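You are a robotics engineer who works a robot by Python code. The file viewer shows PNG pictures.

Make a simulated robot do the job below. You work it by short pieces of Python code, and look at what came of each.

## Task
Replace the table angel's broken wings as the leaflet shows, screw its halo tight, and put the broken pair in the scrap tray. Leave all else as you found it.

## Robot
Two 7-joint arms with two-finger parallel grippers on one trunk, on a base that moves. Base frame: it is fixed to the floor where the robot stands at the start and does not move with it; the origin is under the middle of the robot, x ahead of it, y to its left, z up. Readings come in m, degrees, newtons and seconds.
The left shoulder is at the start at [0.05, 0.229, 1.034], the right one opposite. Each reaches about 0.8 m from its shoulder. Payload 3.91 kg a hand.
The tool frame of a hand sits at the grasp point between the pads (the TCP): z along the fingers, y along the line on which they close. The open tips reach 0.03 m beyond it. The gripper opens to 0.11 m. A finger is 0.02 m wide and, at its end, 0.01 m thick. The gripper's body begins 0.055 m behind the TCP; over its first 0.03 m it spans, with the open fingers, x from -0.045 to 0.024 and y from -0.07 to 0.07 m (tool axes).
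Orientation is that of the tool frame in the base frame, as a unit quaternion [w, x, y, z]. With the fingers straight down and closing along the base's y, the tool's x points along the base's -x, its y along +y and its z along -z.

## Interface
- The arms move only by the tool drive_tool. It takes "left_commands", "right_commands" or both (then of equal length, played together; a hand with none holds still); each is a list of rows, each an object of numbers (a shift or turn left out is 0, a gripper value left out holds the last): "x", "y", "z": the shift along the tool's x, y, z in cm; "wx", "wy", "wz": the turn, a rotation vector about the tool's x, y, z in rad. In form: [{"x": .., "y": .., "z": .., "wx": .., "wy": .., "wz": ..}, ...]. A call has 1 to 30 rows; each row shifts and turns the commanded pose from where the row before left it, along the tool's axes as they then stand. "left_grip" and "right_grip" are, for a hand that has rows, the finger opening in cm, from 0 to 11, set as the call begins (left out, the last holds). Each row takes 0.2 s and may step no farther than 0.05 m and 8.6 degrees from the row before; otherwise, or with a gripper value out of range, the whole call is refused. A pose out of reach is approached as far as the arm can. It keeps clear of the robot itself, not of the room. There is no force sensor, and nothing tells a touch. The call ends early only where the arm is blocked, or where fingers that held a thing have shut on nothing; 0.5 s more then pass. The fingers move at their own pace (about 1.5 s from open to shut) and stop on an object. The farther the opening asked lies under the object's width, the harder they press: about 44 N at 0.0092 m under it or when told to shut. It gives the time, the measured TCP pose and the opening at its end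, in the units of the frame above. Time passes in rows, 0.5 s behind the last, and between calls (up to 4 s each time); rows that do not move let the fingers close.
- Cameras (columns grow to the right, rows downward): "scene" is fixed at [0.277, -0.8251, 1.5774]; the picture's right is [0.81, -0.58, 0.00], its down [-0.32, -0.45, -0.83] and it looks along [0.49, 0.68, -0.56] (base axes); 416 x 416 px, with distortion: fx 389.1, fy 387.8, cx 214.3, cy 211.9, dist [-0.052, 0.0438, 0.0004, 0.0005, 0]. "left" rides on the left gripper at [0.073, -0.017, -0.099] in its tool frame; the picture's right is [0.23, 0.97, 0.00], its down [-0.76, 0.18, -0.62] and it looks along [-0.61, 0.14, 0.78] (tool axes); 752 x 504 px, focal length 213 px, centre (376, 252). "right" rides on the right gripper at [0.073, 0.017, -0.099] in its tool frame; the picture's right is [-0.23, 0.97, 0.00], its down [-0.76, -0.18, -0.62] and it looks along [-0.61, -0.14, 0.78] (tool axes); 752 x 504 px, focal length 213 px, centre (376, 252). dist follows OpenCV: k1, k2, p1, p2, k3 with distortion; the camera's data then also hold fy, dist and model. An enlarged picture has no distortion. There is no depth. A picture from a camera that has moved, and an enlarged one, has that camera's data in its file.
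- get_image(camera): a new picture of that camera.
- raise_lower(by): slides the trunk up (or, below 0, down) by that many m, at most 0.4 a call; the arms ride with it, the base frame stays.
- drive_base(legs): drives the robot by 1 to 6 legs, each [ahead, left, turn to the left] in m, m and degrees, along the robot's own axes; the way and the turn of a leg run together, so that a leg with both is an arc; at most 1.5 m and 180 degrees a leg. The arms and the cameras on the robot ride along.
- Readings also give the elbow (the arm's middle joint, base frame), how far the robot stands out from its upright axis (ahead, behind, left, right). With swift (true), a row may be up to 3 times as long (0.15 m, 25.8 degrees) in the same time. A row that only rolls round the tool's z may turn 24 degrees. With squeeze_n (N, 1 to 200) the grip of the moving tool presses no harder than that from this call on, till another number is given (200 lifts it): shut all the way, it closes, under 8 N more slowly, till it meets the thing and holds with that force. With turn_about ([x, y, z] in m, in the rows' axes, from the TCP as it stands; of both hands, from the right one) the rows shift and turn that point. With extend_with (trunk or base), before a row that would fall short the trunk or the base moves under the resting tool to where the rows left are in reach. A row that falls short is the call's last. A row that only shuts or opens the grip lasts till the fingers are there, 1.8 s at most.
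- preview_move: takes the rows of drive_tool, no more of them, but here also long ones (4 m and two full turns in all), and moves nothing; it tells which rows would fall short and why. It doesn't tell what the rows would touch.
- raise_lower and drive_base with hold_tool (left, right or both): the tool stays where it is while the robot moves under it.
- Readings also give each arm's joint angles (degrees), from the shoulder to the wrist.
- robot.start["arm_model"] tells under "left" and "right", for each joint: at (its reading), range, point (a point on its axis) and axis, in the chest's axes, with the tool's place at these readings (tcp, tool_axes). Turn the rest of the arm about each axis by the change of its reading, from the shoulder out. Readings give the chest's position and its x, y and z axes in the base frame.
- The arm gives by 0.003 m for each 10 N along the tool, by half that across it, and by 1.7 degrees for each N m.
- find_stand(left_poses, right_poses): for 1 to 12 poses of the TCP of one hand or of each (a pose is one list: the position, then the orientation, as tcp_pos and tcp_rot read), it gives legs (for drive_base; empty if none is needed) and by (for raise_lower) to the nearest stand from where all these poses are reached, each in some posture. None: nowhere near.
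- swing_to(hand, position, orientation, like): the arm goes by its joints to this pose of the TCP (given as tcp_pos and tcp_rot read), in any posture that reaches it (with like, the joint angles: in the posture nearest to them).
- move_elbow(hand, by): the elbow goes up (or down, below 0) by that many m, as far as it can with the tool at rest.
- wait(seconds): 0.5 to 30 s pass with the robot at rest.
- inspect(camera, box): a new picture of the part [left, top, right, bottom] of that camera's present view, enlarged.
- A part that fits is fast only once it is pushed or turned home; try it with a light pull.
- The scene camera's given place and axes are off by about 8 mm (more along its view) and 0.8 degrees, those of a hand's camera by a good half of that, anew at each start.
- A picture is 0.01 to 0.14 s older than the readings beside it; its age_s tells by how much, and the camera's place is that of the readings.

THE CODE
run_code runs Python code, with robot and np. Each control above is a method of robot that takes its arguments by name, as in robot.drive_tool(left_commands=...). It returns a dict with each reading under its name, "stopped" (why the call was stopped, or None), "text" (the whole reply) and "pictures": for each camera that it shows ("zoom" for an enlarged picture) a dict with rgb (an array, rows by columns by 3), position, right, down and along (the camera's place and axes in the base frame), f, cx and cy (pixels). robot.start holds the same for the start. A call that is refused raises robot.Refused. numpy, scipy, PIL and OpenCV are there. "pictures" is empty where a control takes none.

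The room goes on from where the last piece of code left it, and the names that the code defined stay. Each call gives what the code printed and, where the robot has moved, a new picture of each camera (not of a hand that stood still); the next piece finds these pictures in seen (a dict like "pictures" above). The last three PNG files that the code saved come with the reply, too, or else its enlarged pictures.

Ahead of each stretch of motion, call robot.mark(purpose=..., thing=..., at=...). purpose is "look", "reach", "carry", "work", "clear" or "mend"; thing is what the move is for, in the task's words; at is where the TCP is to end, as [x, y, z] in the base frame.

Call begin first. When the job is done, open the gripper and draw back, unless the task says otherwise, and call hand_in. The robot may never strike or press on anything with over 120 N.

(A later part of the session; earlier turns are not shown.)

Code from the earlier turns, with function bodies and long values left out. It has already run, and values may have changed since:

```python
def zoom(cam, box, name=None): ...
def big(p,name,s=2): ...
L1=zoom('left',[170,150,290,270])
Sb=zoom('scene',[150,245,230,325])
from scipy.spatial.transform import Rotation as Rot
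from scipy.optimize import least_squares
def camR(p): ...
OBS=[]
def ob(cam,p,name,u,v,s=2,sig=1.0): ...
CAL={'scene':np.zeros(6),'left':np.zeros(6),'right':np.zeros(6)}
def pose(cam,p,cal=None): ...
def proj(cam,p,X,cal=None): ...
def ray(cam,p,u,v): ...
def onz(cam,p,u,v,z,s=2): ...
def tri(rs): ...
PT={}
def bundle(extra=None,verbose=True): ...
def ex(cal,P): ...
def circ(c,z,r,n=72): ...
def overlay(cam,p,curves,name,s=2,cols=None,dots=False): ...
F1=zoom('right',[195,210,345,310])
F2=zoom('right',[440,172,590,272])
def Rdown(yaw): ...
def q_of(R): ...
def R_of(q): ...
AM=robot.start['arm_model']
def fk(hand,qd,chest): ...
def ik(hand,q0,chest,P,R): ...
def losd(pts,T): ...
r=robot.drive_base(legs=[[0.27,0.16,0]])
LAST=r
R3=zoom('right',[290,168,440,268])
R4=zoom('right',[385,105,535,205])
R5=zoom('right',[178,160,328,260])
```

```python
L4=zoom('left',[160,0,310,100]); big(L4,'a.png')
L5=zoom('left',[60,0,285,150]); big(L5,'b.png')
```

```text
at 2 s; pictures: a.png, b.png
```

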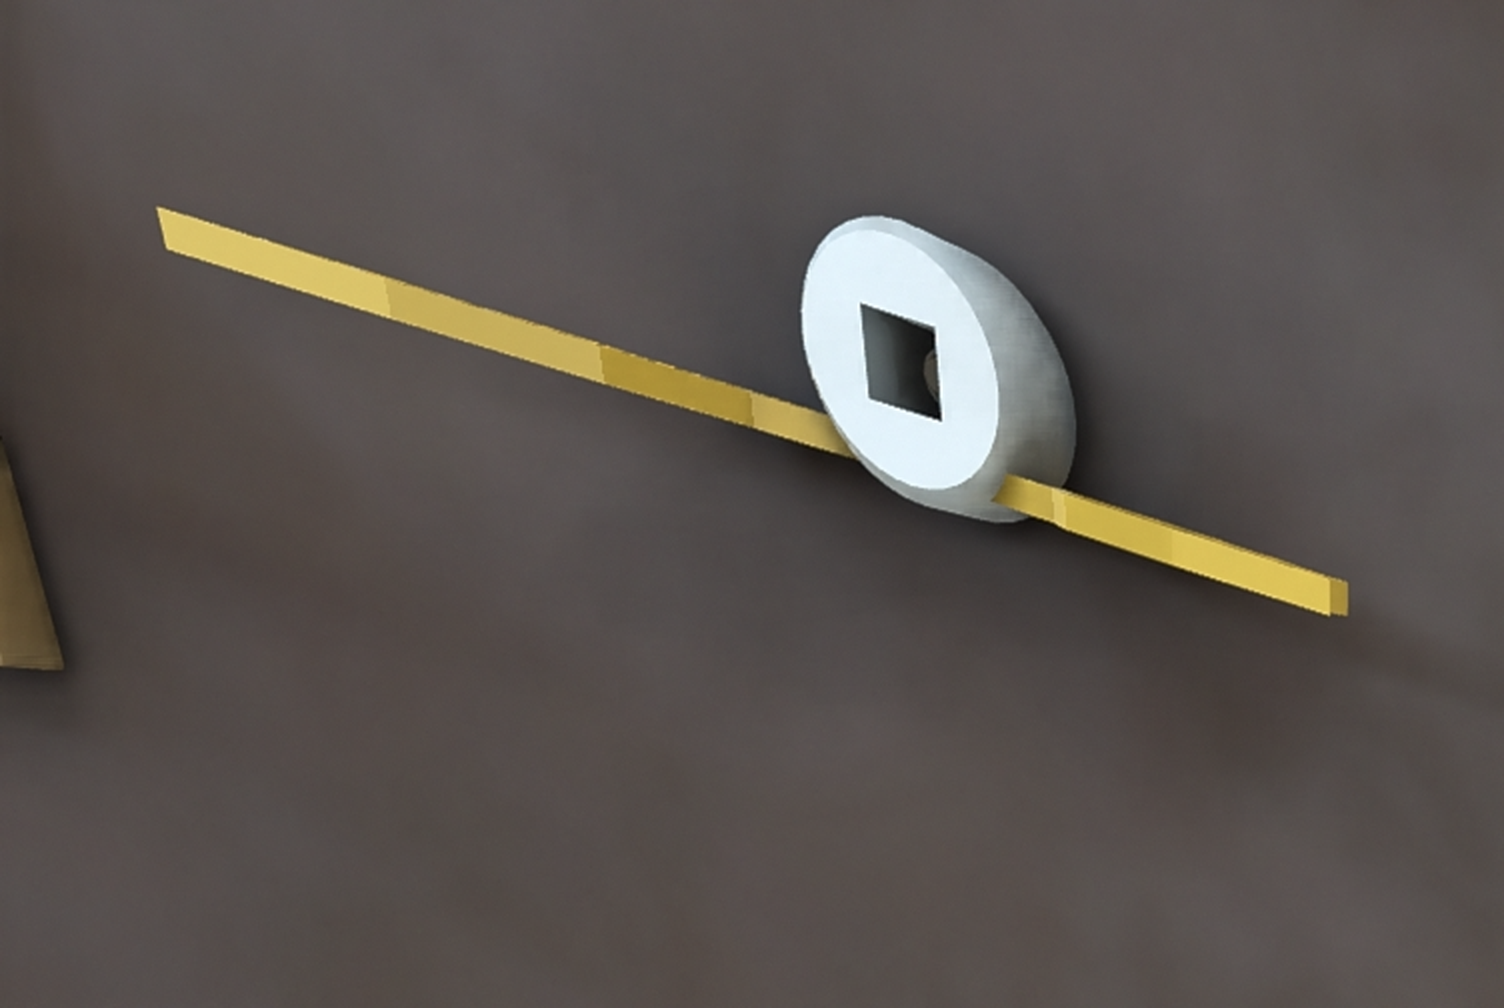

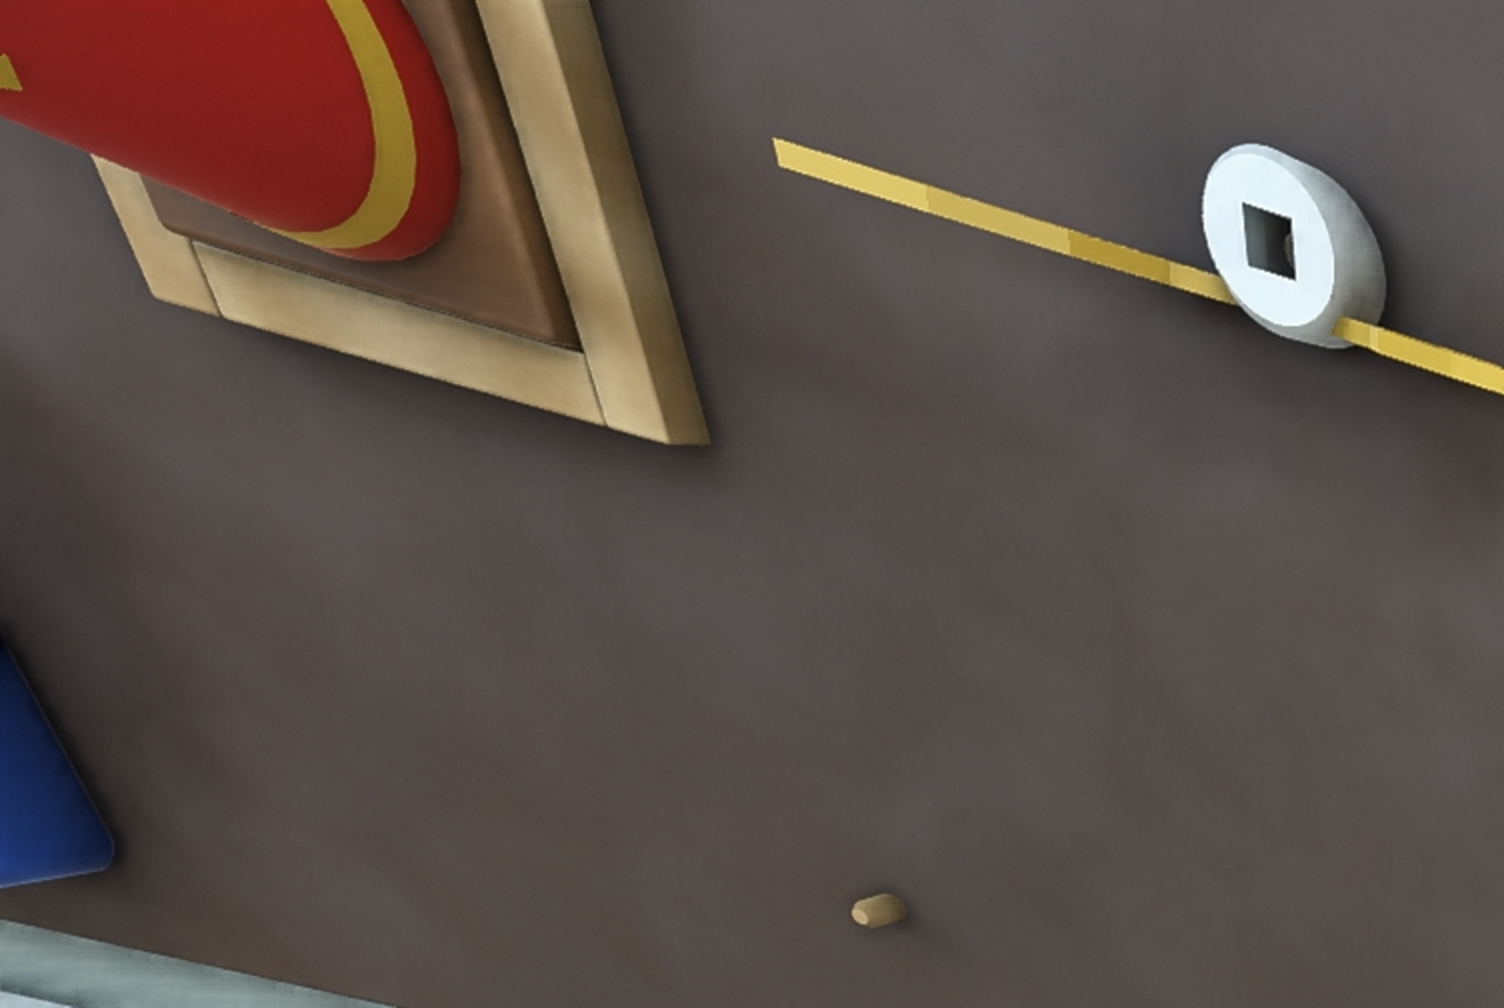

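```python
VC={}
def vkey(cam,p): return (cam,)+tuple(np.round(p['position'],4))+tuple(np.round(p['along'],4))
def pose(cam,p,cal=None,vc=None):
    c=(cal or CAL)[cam]+(VC if vc is None else vc).get(vkey(cam,p),0); R=camR(p)
    return p['position']+R@c[:3], R@Rot.from_rotvec(c[3:]).as_matrix()
def proj(cam,p,X,cal=None,vc=None):
    o,R=pose(cam,p,cal,vc); q=(np.asarray(X)-o)@R
    return np.stack([p['cx']+p['f']*q[...,0]/q[...,2],p['cy']+p['f']*q[...,1]/q[...,2]],-1)
def bundle(extra=None,verbose=True,show=None):
    names=sorted({o[2] for o in OBS if len({vkey(q[0],q[1]) for q in OBS if q[2]==o[2]})>1})
    X0=[PT[nm] if nm in PT else tri([ray(c,p,u,v) for c,p,n,u,v,s in OBS if n==nm]) for nm in names]
    cams=['scene','left','right']; O=[o for o in OBS if o[2] in names]
    views=sorted({vkey(o[0],o[1]) for o in O if o[0]!='scene'}); nv=len(views)
    pri=np.array([[.006,.006,.01,.01,.01,.01]]+[[.003,.003,.005,.006,.006,.006]]*2); pv=np.array([.0007]*3+[.001]*3)
    ci=np.array([cams.index(o[0]) for o in O]); vi=np.array([views.index(vkey(o[0],o[1])) if o[0]!='scene' else nv for o in O]); ni=np.array([names.index(o[2]) for o in O])
    RR=np.array([camR(o[1]) for o in O]); PP=np.array([o[1]['position'] for o in O]); K=np.array([[o[1]['f'],o[1]['cx'],o[1]['cy']] for o in O]); UV=np.array([o[3:5] for o in O]); SG=np.array([o[5] for o in O])
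    def un(x): return x[:18].reshape(3,6),x[18:18+6*nv].reshape(nv,6),x[18+6*nv:].reshape(-1,3)
    def res(x):
        C,V,P=un(x); c=C[ci]+np.vstack([V,np.zeros(6)])[vi]
        q=np.einsum('ni,nij->nj',P[ni]-PP,RR)-c[:,:3]; q=Rot.from_rotvec(c[:,3:]).inv().apply(q)
        return K[:,1:]+K[:,:1]*q[:,:2]/q[:,2:]-UV
    def f(x):
        C,V,P=un(x); r=[(C/pri).ravel(),(V/pv).ravel(),(res(x)/(0.6*SG[:,None])).ravel()]
        if extra: r.append(np.array(extra(dict(zip(cams,C)),dict(zip(names,P)))))
        return np.concatenate(r)
    s=least_squares(f,np.concatenate([CAL[c] for c in cams]+[VC.get(v,np.zeros(6)) for v in views]+X0),x_scale=0.001)
    C,V,P=un(s.x); CAL.update(zip(cams,C)); VC.update(zip(views,V)); PT.update(zip(names,P))
    sc,sv,sp=un(np.sqrt(np.diag(np.linalg.inv(s.jac.T@s.jac)))); E=res(s.x)
    if verbose:
        for i,c in enumerate(cams): print(c,(C[i,:3]*1e3).round(1),np.degrees(C[i,3:]).round(2),'+-',(sc[i,:3]*1e3).round(1),np.degrees(sc[i,3:]).round(2))
        for i,n in enumerate(names):
            if show is None or n in show or np.abs(E[ni==i]).max()>1.5: print(n,P[i],(sp[i]*1e3).round(1),'maxres',np.abs(E[ni==i]).max(1).round(1))
for n,u,v in [('halo',561,884.5),('peg1',116.5,235),('peg3',1057,824),('fr_nr',347,166),('fr_nl',833,57),('fr_fl',926,499),('fr_fr',500,580),('eyeR',507,671),('eyeL',587,657),('tipR',1268,296)]: ob('right',R3,n,u,v)
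for n,u,v in [('lab1',1094.5,135),('lab2',1082,242),('lab3',556,361),('lab4',554.5,261),('nw',645,717),('tipL',1115,771),('tipR',315,928),('mat_nl',1203,75)]: ob('right',R4,n,u,v)
for n,u,v in [('peg1',1239.5,315),('peg2',912,385.5),('mat_nr',48,281),('sc2',720,868)]: ob('right',R5,n,u,v)
for n,u,v in [('nw',901,363),('tipR',161.5,228),('tipL',1330,596)]: ob('left',L4,n,u,v)
for n,u,v in [('peg3',860.5,914.5),('fr_fl',667,442),('fr_fr',154,296)]: ob('left',L5,n,u,v)
ob('left',L1,'eyeL',536,649); ob('scene',Sb,'fr_fr',630,219)
ob('right',F2,'lab1',1073,508);ob('right',F2,'lab2',1054,567);ob('right',F2,'mat_nl',1157,473)
bundle(ex)
print(VC.values())
```

```text
scene [ 1.  -4.3  6.5] [ 0.31  0.04 -0.13] +- [3.2 2.7 3.7] [0.09 0.13 0.12]
left [-0.9 -3.   3. ] [-0.24  0.35  0.28] +- [2.2 2.1 3.2] [0.13 0.12 0.12]
right [ 0.7  1.6 -4. ] [-0.15  0.3  -0.21] +- [2.2 2.1 3.2] [0.13 0.1  0.11]
eyeL [ 0.6942 -0.066   0.9948] [2.8 2.2 3.1] maxres [0. 0.]
eyeR [ 0.6939 -0.0798  0.9949] [2.7 2.2 3. ] maxres [0.1 0.1 0.1]
fr_fl [ 0.7686 -0.0199  0.8324] [2.9 2.3 3.2] maxres [0.2 0.2]
fr_fr [ 0.7672 -0.1284  0.8327] [2.9 2.3 3.2] maxres [0.2 0.3 0.4]
fr_nl [ 0.6604 -0.0177  0.8314] [2.8 2.2 3.1] maxres [0.2 0.1 0.7 0.5]
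fr_nr [ 0.6596 -0.1273  0.8316] [2.8 2.3 3.1] maxres [0.2 0.3 0.4 0.4]
halo [ 0.7142 -0.0731  1.0284] [2.7 2.2 2.9] maxres [0.1 0.1 0.2]
lab1 [0.6148 0.2286 0.8176] [2.8 2.3 3.1] maxres [0.2 0.5 0.2 0.1]
lab2 [0.6329 0.2285 0.8177] [2.8 2.3 3.1] maxres [0.1 0.5 0.2 0.2]
lab3 [0.6315 0.1281 0.8178] [2.8 2.2 3.1] maxres [0.3 0.7 0.3]
lab4 [0.6135 0.1283 0.8178] [2.8 2.2 3.1] maxres [0.3 0.1 0.2]
mat_nl [0.609  0.2475 0.8168] [2.8 2.3 3.1] maxres [0.7 0.9 0.8 0.3]
mat_nr [ 0.5998 -0.4512  0.8175] [2.9 2.6 3.1] maxres [0.3 0.3 0.1]
nw [0.6966 0.1374 0.8456] [2.8 2.2 3.1] maxres [0.3 0.3 0.3 0.2]
peg1 [ 0.6625 -0.1827  0.8328] [2.8 2.3 3.1] maxres [0.4 0.8 0.4 0.1 0.2 0.1]
peg2 [ 0.6614 -0.2628  0.833 ] [2.8 2.4 3.1] maxres [0.4 0.4 0.2 0.4 0.2]
peg3 [ 0.8745 -0.0052  0.8328] [3.  2.3 3.2] maxres [0.2 0.3 0.2 0.3 0.4]
sc1 [ 0.7657 -0.2791  0.8508] [2.9 2.4 3.2] maxres [0.4 0.4]
sc2 [ 0.7648 -0.3702  0.8504] [3.  2.5 3.2] maxres [0.8 0.2 0.6]
sc3 [ 0.7643 -0.3696  0.8299] [3.  2.5 3.2] maxres [0.1 0.1]
sc4 [ 0.7655 -0.2794  0.8291] [3.  2.5 3.2] maxres [0.2 0.1]
tipL [0.7088 0.2134 0.889 ] [2.8 2.2 3.1] maxres [0.2 0.2 0.3 0.3]
tipR [0.7066 0.0612 0.8898] [2.8 2.2 3. ] maxres [0.4 0.3 0.2 0.3 0.3]
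dict_values([array([-0.0001, -0.0003,  0.    ,  0.0002, -0.0001,  0.0003]), array([ 0.    ,  0.0002,  0.    , -0.0003,  0.0002, -0.0001]), array([ 0.0003,  0.0001, -0.0006, -0.0003,  0.0002, -0.0005]), array([-0.0003, -0.0001,  0.0005,  0.0002, -0.    ,  0.0004])])
at 2 s; pictures: none, as the robot has not moved
```

```python
al=np.array([-0.607,-0.1417,0.782]);al/=np.linalg.norm(al); rt=np.cross(al,[0,0,1.]);rt/=np.linalg.norm(rt)
MR=np.array([rt,np.cross(al,rt),al]).T; MP=np.array([0.073,0.017,-0.099]); print(MR.T)
def toolpic(p): return dict(p,position=MP,right=MR[:,0],down=MR[:,1],along=MR[:,2])
def onplane(cam,p,u,v,ax,val,s=2):
    o,d=ray(cam,p,u/s,v/s); return o+d*(val-o[ax])/d[ax]
for p,u,v,y in [(F1,943,106,-.0551),(F1,1073,335,-.0551),(F2,187,120,.0551),(F2,182,405,.0551)]:
    print(onplane('right',toolpic(p),u,v,1,y))
CMD={'p':np.array([0.5864,0.0034,1.1875]),'yaw':180.0}
LOG=[]
def rows_for(poses):
    p=CMD['p'].copy();y=CMD['yaw'];rows=[]
    for P,Y in poses:
        d=Rdown(y).T@(np.array(P)-p)*100
        rows.append(dict(x=float(d[0]),y=float(d[1]),z=float(d[2]),wz=float(-np.radians(Y-y))))
        p=np.array(P,float);y=Y
    return rows
def run(poses,grip=None,preview=False,**kw):
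    global LAST
    if preview:
        r=robot.preview_move(right_commands=rows_for(poses)); print(r['text']); return r
    for i in range(0,len(poses),30):
        ch=poses[i:i+30]; a=dict(right_commands=rows_for(ch),**kw)
        if grip is not None and i==0: a['right_grip']=grip
        r=robot.drive_tool(**a); LAST=r
        if r['stopped']: print('STOPPED',r['text']); raise RuntimeError('stopped')
        CMD['p']=np.array(ch[-1][0],float);CMD['yaw']=ch[-1][1]
        R=R_of(r['right_tcp_rot']); e=np.degrees(Rot.from_matrix(R@Rdown(CMD['yaw']).T).as_rotvec())
        LOG.append((CMD['p'].copy(),CMD['yaw'],{k:v for k,v in r.items() if k!='pictures'}))
        print('t',r['clock'],'cmd',CMD['p'],round(CMD['yaw'],1),'read-cmd mm',((np.array(r['right_tcp_pos'])-CMD['p'])*1e3).round(1),'deg',e.round(2),'gap',r['right_finger_gap'],'q',r['right_joint angles'],'chest',r['chest position'][2])
    return r
def prof(n,ramp=2):
    w=np.array([min(1,(i+1)/(ramp+1),(n-i)/(ramp+1)) for i in range(n)]); return np.cumsum(w)/w.sum(), w.max()/w.sum()
def path(wps,yaw=None,step=0.035,dy=8.4,ramp=2,rad=0.03):
    pts=[CMD['p']]+[np.array(w,float) for w in wps]; Y0=CMD['yaw']; Y1=Y0 if yaw is None else yaw
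    D=[pts[0]]
    for a,b,c in zip(pts,pts[1:],pts[2:]):
        r=min(rad,np.linalg.norm(b-a)/2,np.linalg.norm(c-b)/2); s=b+(a-b)/np.linalg.norm(a-b)*r; e=b+(c-b)/np.linalg.norm(c-b)*r
        D+=[(1-t)**2*s+2*t*(1-t)*b+t*t*e for t in np.linspace(0,1,10)]
    D=np.array(D+[pts[-1]]); S=np.r_[0,np.cumsum(np.linalg.norm(np.diff(D,axis=0),axis=1))]
    n=1
    while True:
        t,m=prof(n,ramp)
        if m*S[-1]<=step and m*abs(Y1-Y0)<=dy: break
        n+=1
    return [(np.array([np.interp(a*S[-1],S,D[:,k]) for k in range(3)]),Y0+a*(Y1-Y0)) for a in t]
def hold(n=1): return [(CMD['p'].copy(),CMD['yaw'])]*n
H=PT['halo']
run([([.69,-.06,1.13],35),([H[0],H[1],1.09],-110),([H[0],H[1],1.047],-110),([H[0],H[1],1.047],45),([H[0],H[1],1.047],200)],preview=True);
```

```text
[[-0.2273  0.9738  0.    ]
 [-0.7615 -0.1778 -0.6233]
 [-0.607  -0.1417  0.782 ]]
[ 0.0158 -0.0551  0.0221]
[-0.004  -0.0551  0.0225]
[0.0175 0.0551 0.0194]
[-0.0016  0.0551  0.0194]
every row is in reach
at 2 s; pictures: scene
```

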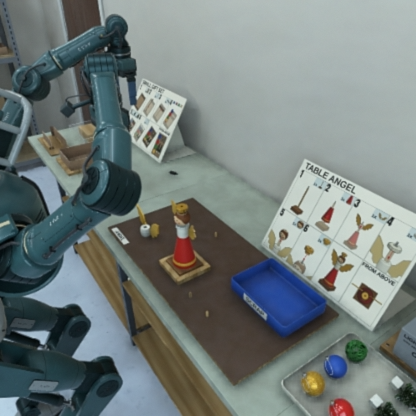

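```python
robot.mark(purpose='reach',thing='halo',at=[0.714,-0.073,1.048])
run(path([[0.678,-0.052,1.135]],yaw=20,ramp=1),grip=5.2)
```

```text
t 7.0 cmd [ 0.678 -0.052  1.135] 20.0 read-cmd mm [ 0.7 -0.7  0.2] deg [ 0.45  0.08 -0.19] gap 0.0522 q [151.3, 36.5, -122.9, 89.2, -44.1, 100.6, 22.8] chest 1.0329
at 7 s; pictures: scene, right
```

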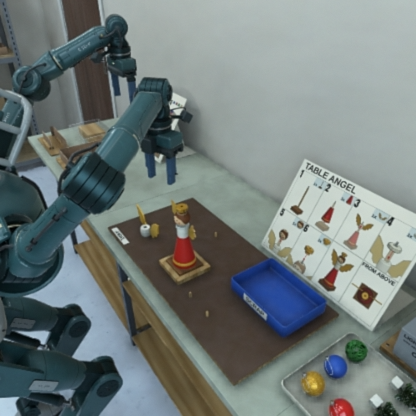

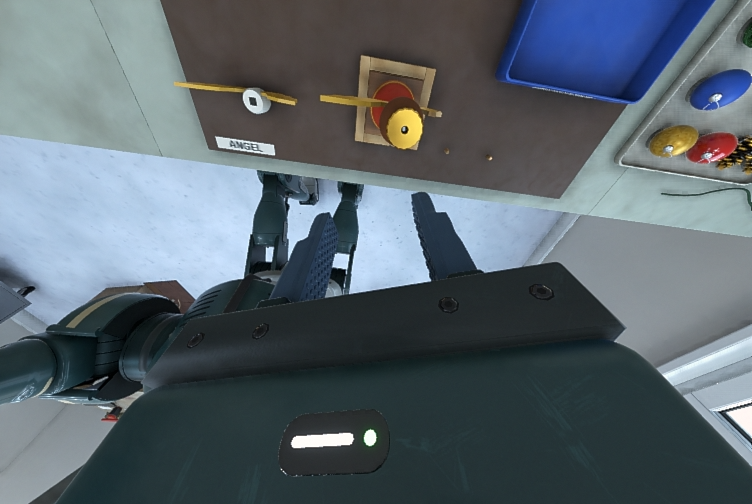

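```python
R6=zoom('right',[318,48,498,168]); big(R6,'a.png')
R7=zoom('right',[165,68,305,162]); big(R7,'b.png')
F3=zoom('right',[300,185,450,285]); big(F3,'c.png')
Sg=zoom('scene',[125,125,195,195])
```

```text
at 7 s; pictures: a.png, b.png, c.png
```

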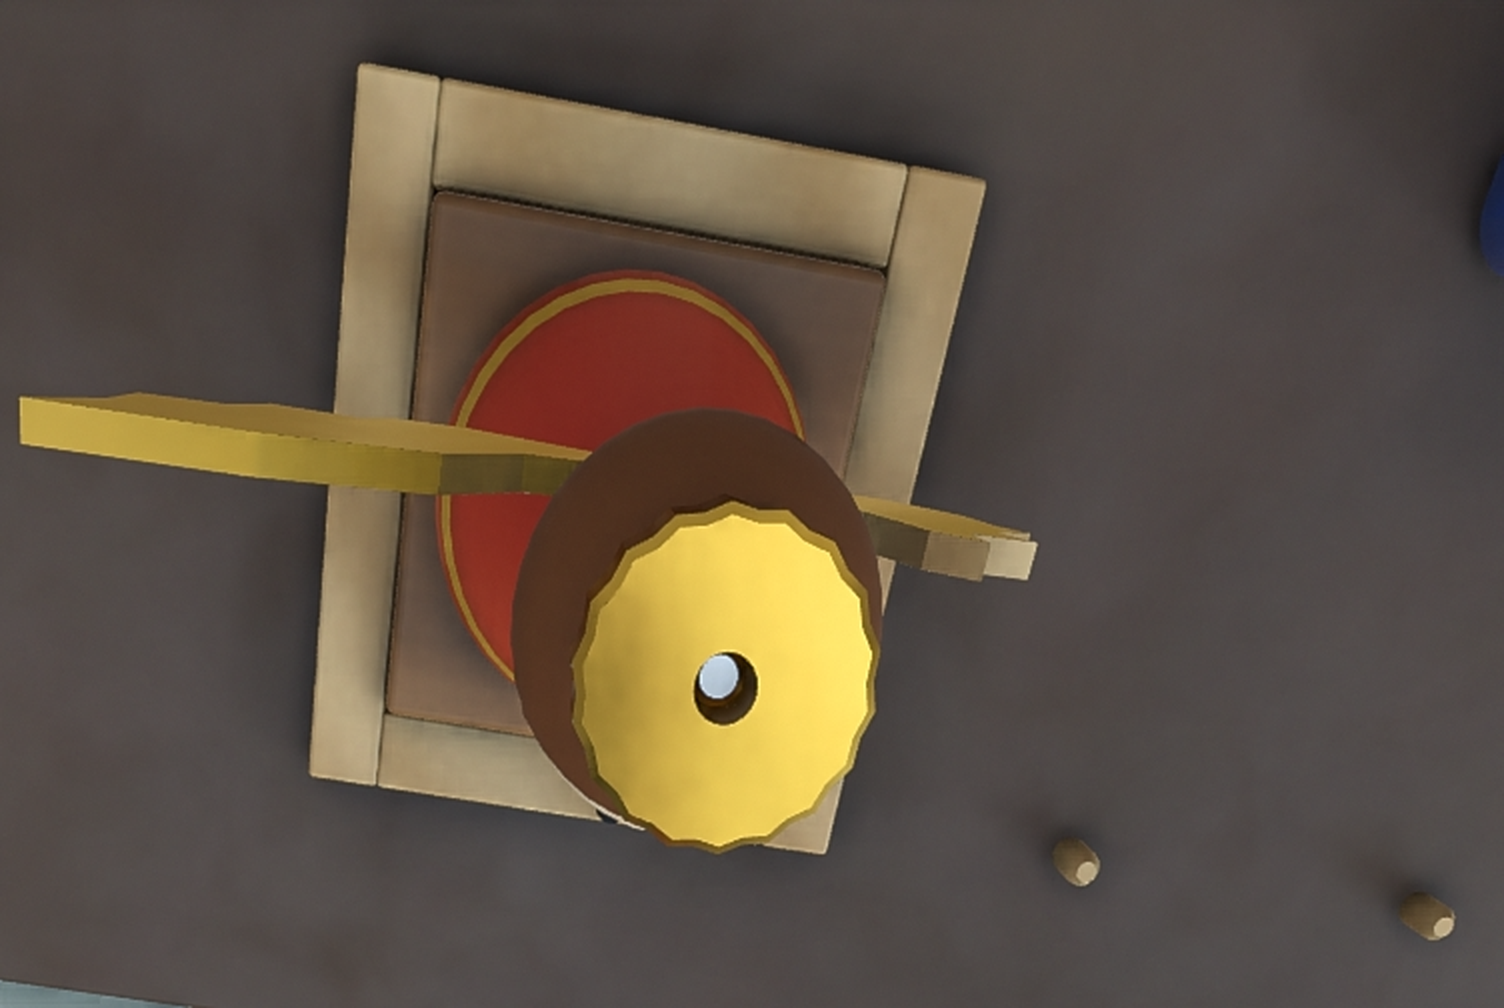

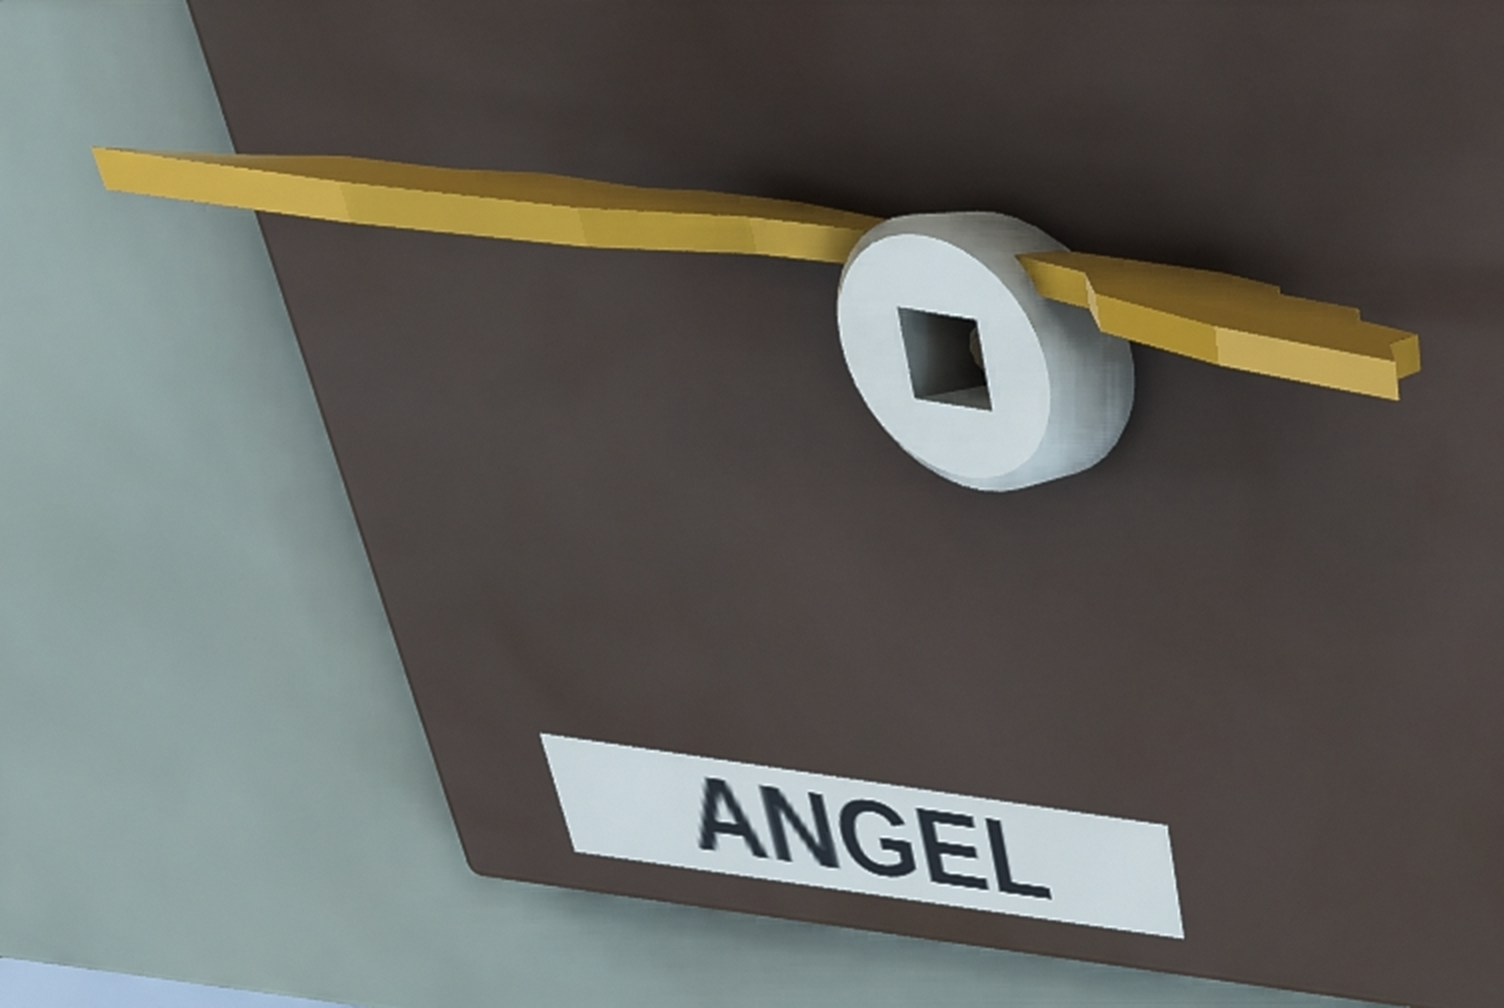

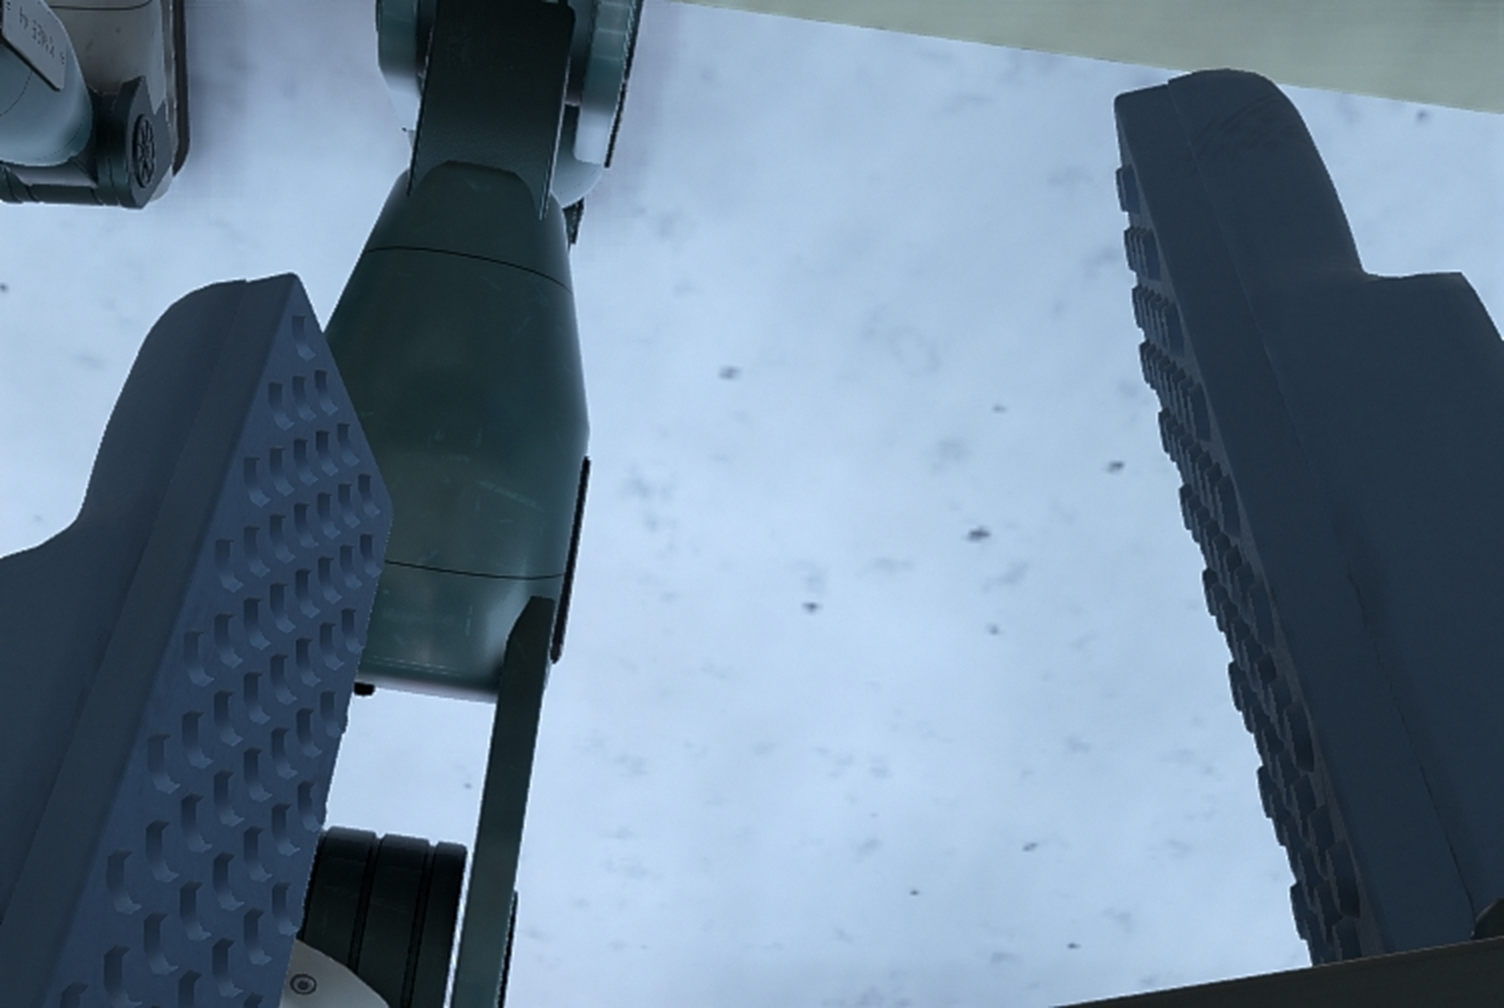

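```python
for n,u,v in [('halo',725.5,688),('peg1',1085,872),('peg2',1442,926),('fr_nr',825,853),('fr_nl',311,776),('fr_fl',360,64),('fr_fr',986,180)]: ob('right',R6,n,u,v)
for n,u,v in [('lab1',575,851),('lab2',540,733),('lab3',1167.5,826),('lab4',1184,939),('nw',944.5,359),('tipL',99,168),('tipR',1396,380),('mat_nl',472,873)]: ob('right',R7,n,u,v)
bundle(ex,show=['halo','peg1','peg2','nw','lab1','fr_nr','fr_nl','fr_fl','fr_fr'])
def fing():
    for nm,sg,ls in [('-y,+x',-1,[(F1,943,106,.1102),(F3,295,270,.0522)]),('-y,-x',-1,[(F1,1073,335,.1102),(F3,394,507,.0522)]),('+y,+x',1,[(F2,187,120,.1102),(F3,1113,94,.0522)]),('seam-',-1,[(F1,896,116,.1102),(F3,246,280,.0522)]),('seam+',1,[(F2,246,110,.1102),(F3,1168,82,.0522)]),('sh+',1,[(F2,665,282,.1102),(F3,1461,272,.0522)])]:
        rs=[]
        for p,u,v,g in ls:
            o,d=ray('right',toolpic(p),u/2,v/2); rs.append((o-[0,sg*g/2,0],d))
        print(nm,(tri(rs)*1e3).round(1))
fing()
o,d=ray('right',R6,718.5/2,677/2); H=PT['halo']; print('stud',tri([(o,d),(H,np.array([0,0,1.]))]))
P=np.array(LAST['right_tcp_pos']);R=R_of(LAST['right_tcp_rot'])
def fbox(P,R,g):
    out=[]
    for s in(-1,1):
        out.append(np.array([[x,s*(g/2+y),z] for x,y,z in [(-.01,0,-.02),(-.01,0,.03),(.01,0,.03),(.01,0,-.02),(.01,0,.03),(.01,.01,.03),(-.01,.01,.03),(-.01,0,.03)]])@R.T+P)
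    return out
overlay('scene',Sg,fbox(P,R,.0522),'a.png',3)
```

```text
scene [ 5.1 -3.6  9.3] [ 0.31  0.09 -0.09] +- [2.1 2.5 2.7] [0.08 0.11 0.09]
left [-3.2 -0.5  7.4] [-0.31  0.46  0.34] +- [1.1 1.7 2.2] [0.08 0.11 0.11]
right [0.6 4.1 1.7] [-0.14  0.39 -0.11] +- [0.6 1.7 2.1] [0.06 0.08 0.1 ]
fr_fl [ 0.7747 -0.0201  0.8292] [0.7 0.7 2.8] maxres [0.5 0.3 0.3]
fr_fr [ 0.7733 -0.1288  0.8294] [0.7 0.7 2.8] maxres [0.4 0.3 0.3 0.5]
fr_nl [ 0.6658 -0.0182  0.8289] [0.6 0.6 2.8] maxres [0.3 0.6 0.5 0.7 1. ]
fr_nr [ 0.6648 -0.1275  0.829 ] [0.6 0.6 2.8] maxres [0.7 0.2 0.5 0.5 0.8]
halo [ 0.7196 -0.0738  1.0259] [0.6 0.6 2.6] maxres [0.1 0.2 0.2 0. ]
lab1 [0.6205 0.2287 0.8148] [0.8 0.9 2.8] maxres [0.2 0.6 0.3 0.2 0.1]
nw [0.7025 0.1372 0.8427] [0.8 0.8 2.8] maxres [0.4 0.2 0.4 0.3 0. ]
peg1 [ 0.668  -0.183   0.8298] [0.6 0.6 2.8] maxres [0.4 0.8 0.4 0.1 0.4 0.3 0.4]
peg2 [ 0.6669 -0.2631  0.8298] [0.7 0.7 2.8] maxres [0.4 0.6 0.3 0.4 0.2 0.5]
-y,+x [10.  -1.6 26.2]
-y,-x [-9.9 -1.6 26.7]
+y,+x [10.2  0.2 26.1]
seam- [10.1 -5.  25.9]
seam+ [10.2  3.6 26. ]
sh+ [10.6 13.9 -3.7]
stud [ 0.7196 -0.0738  1.0191]
at 7 s; pictures: a.png
```

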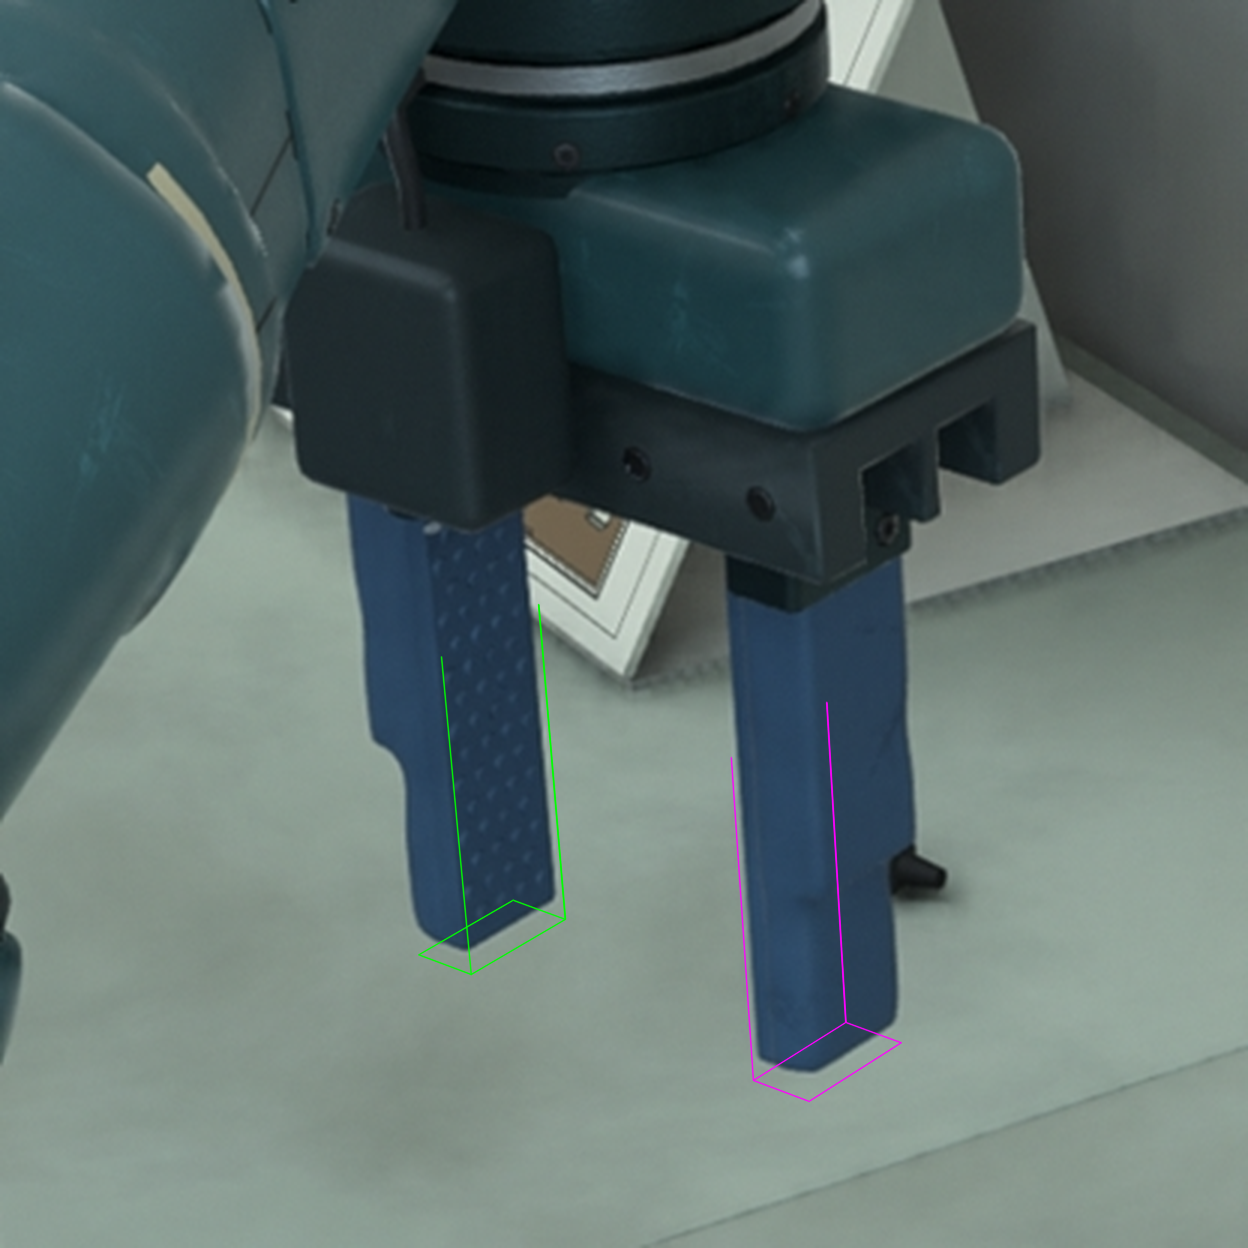

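```python
robot.mark(purpose='reach',thing='halo',at=[0.7196,-0.0738,1.039])
run(path([[0.7192,-0.0734,1.08],[0.7192,-0.0734,1.039]],yaw=-120,ramp=1))
R8=zoom('right',[290,130,470,250]); big(R8,'a.png')
```

```text
t 11.0 cmd [ 0.7192 -0.0734  1.039 ] -120.0 read-cmd mm [ 0.9 -0.2  1. ] deg [ 0.    0.   -0.16] gap 0.0522 q [143.9, 39.0, -130.0, 94.0, -51.1, 87.9, 159.8] chest 1.0334
at 11 s; pictures: scene, right, a.png
```

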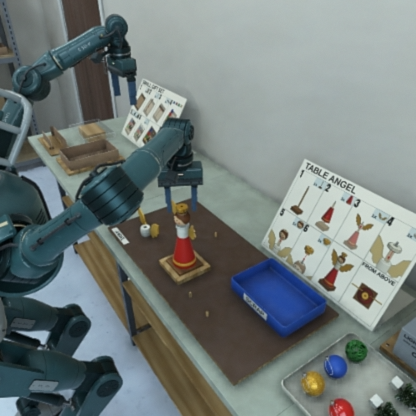

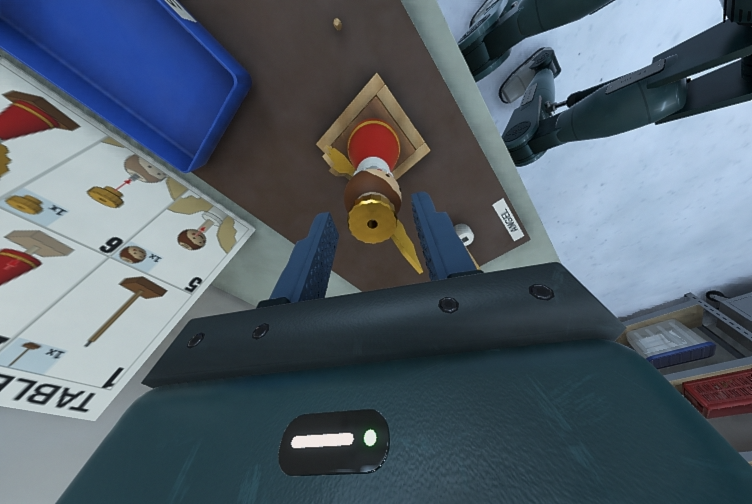

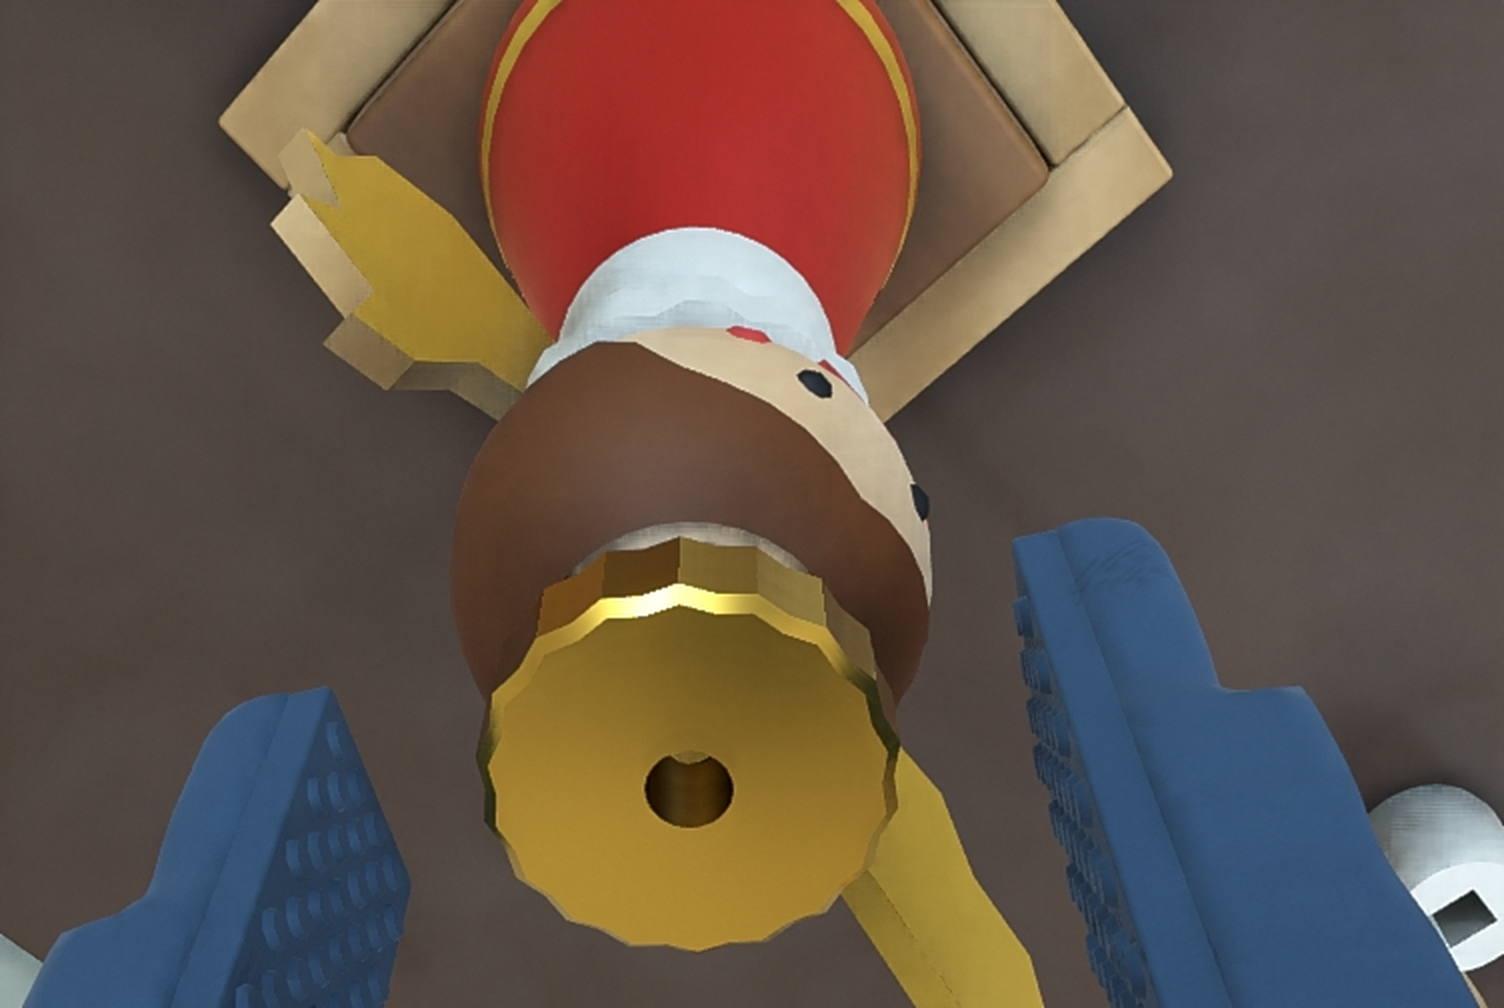

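```python
R9=zoom('right',[260,10,470,150]); big(R9,'a.png')
R10=zoom('right',[420,180,555,270]); big(R10,'b.png')
Sh=zoom('scene',[152,180,212,240]); big(Sh,'c.png')
```

```text
at 11 s; pictures: a.png, b.png, c.png
```

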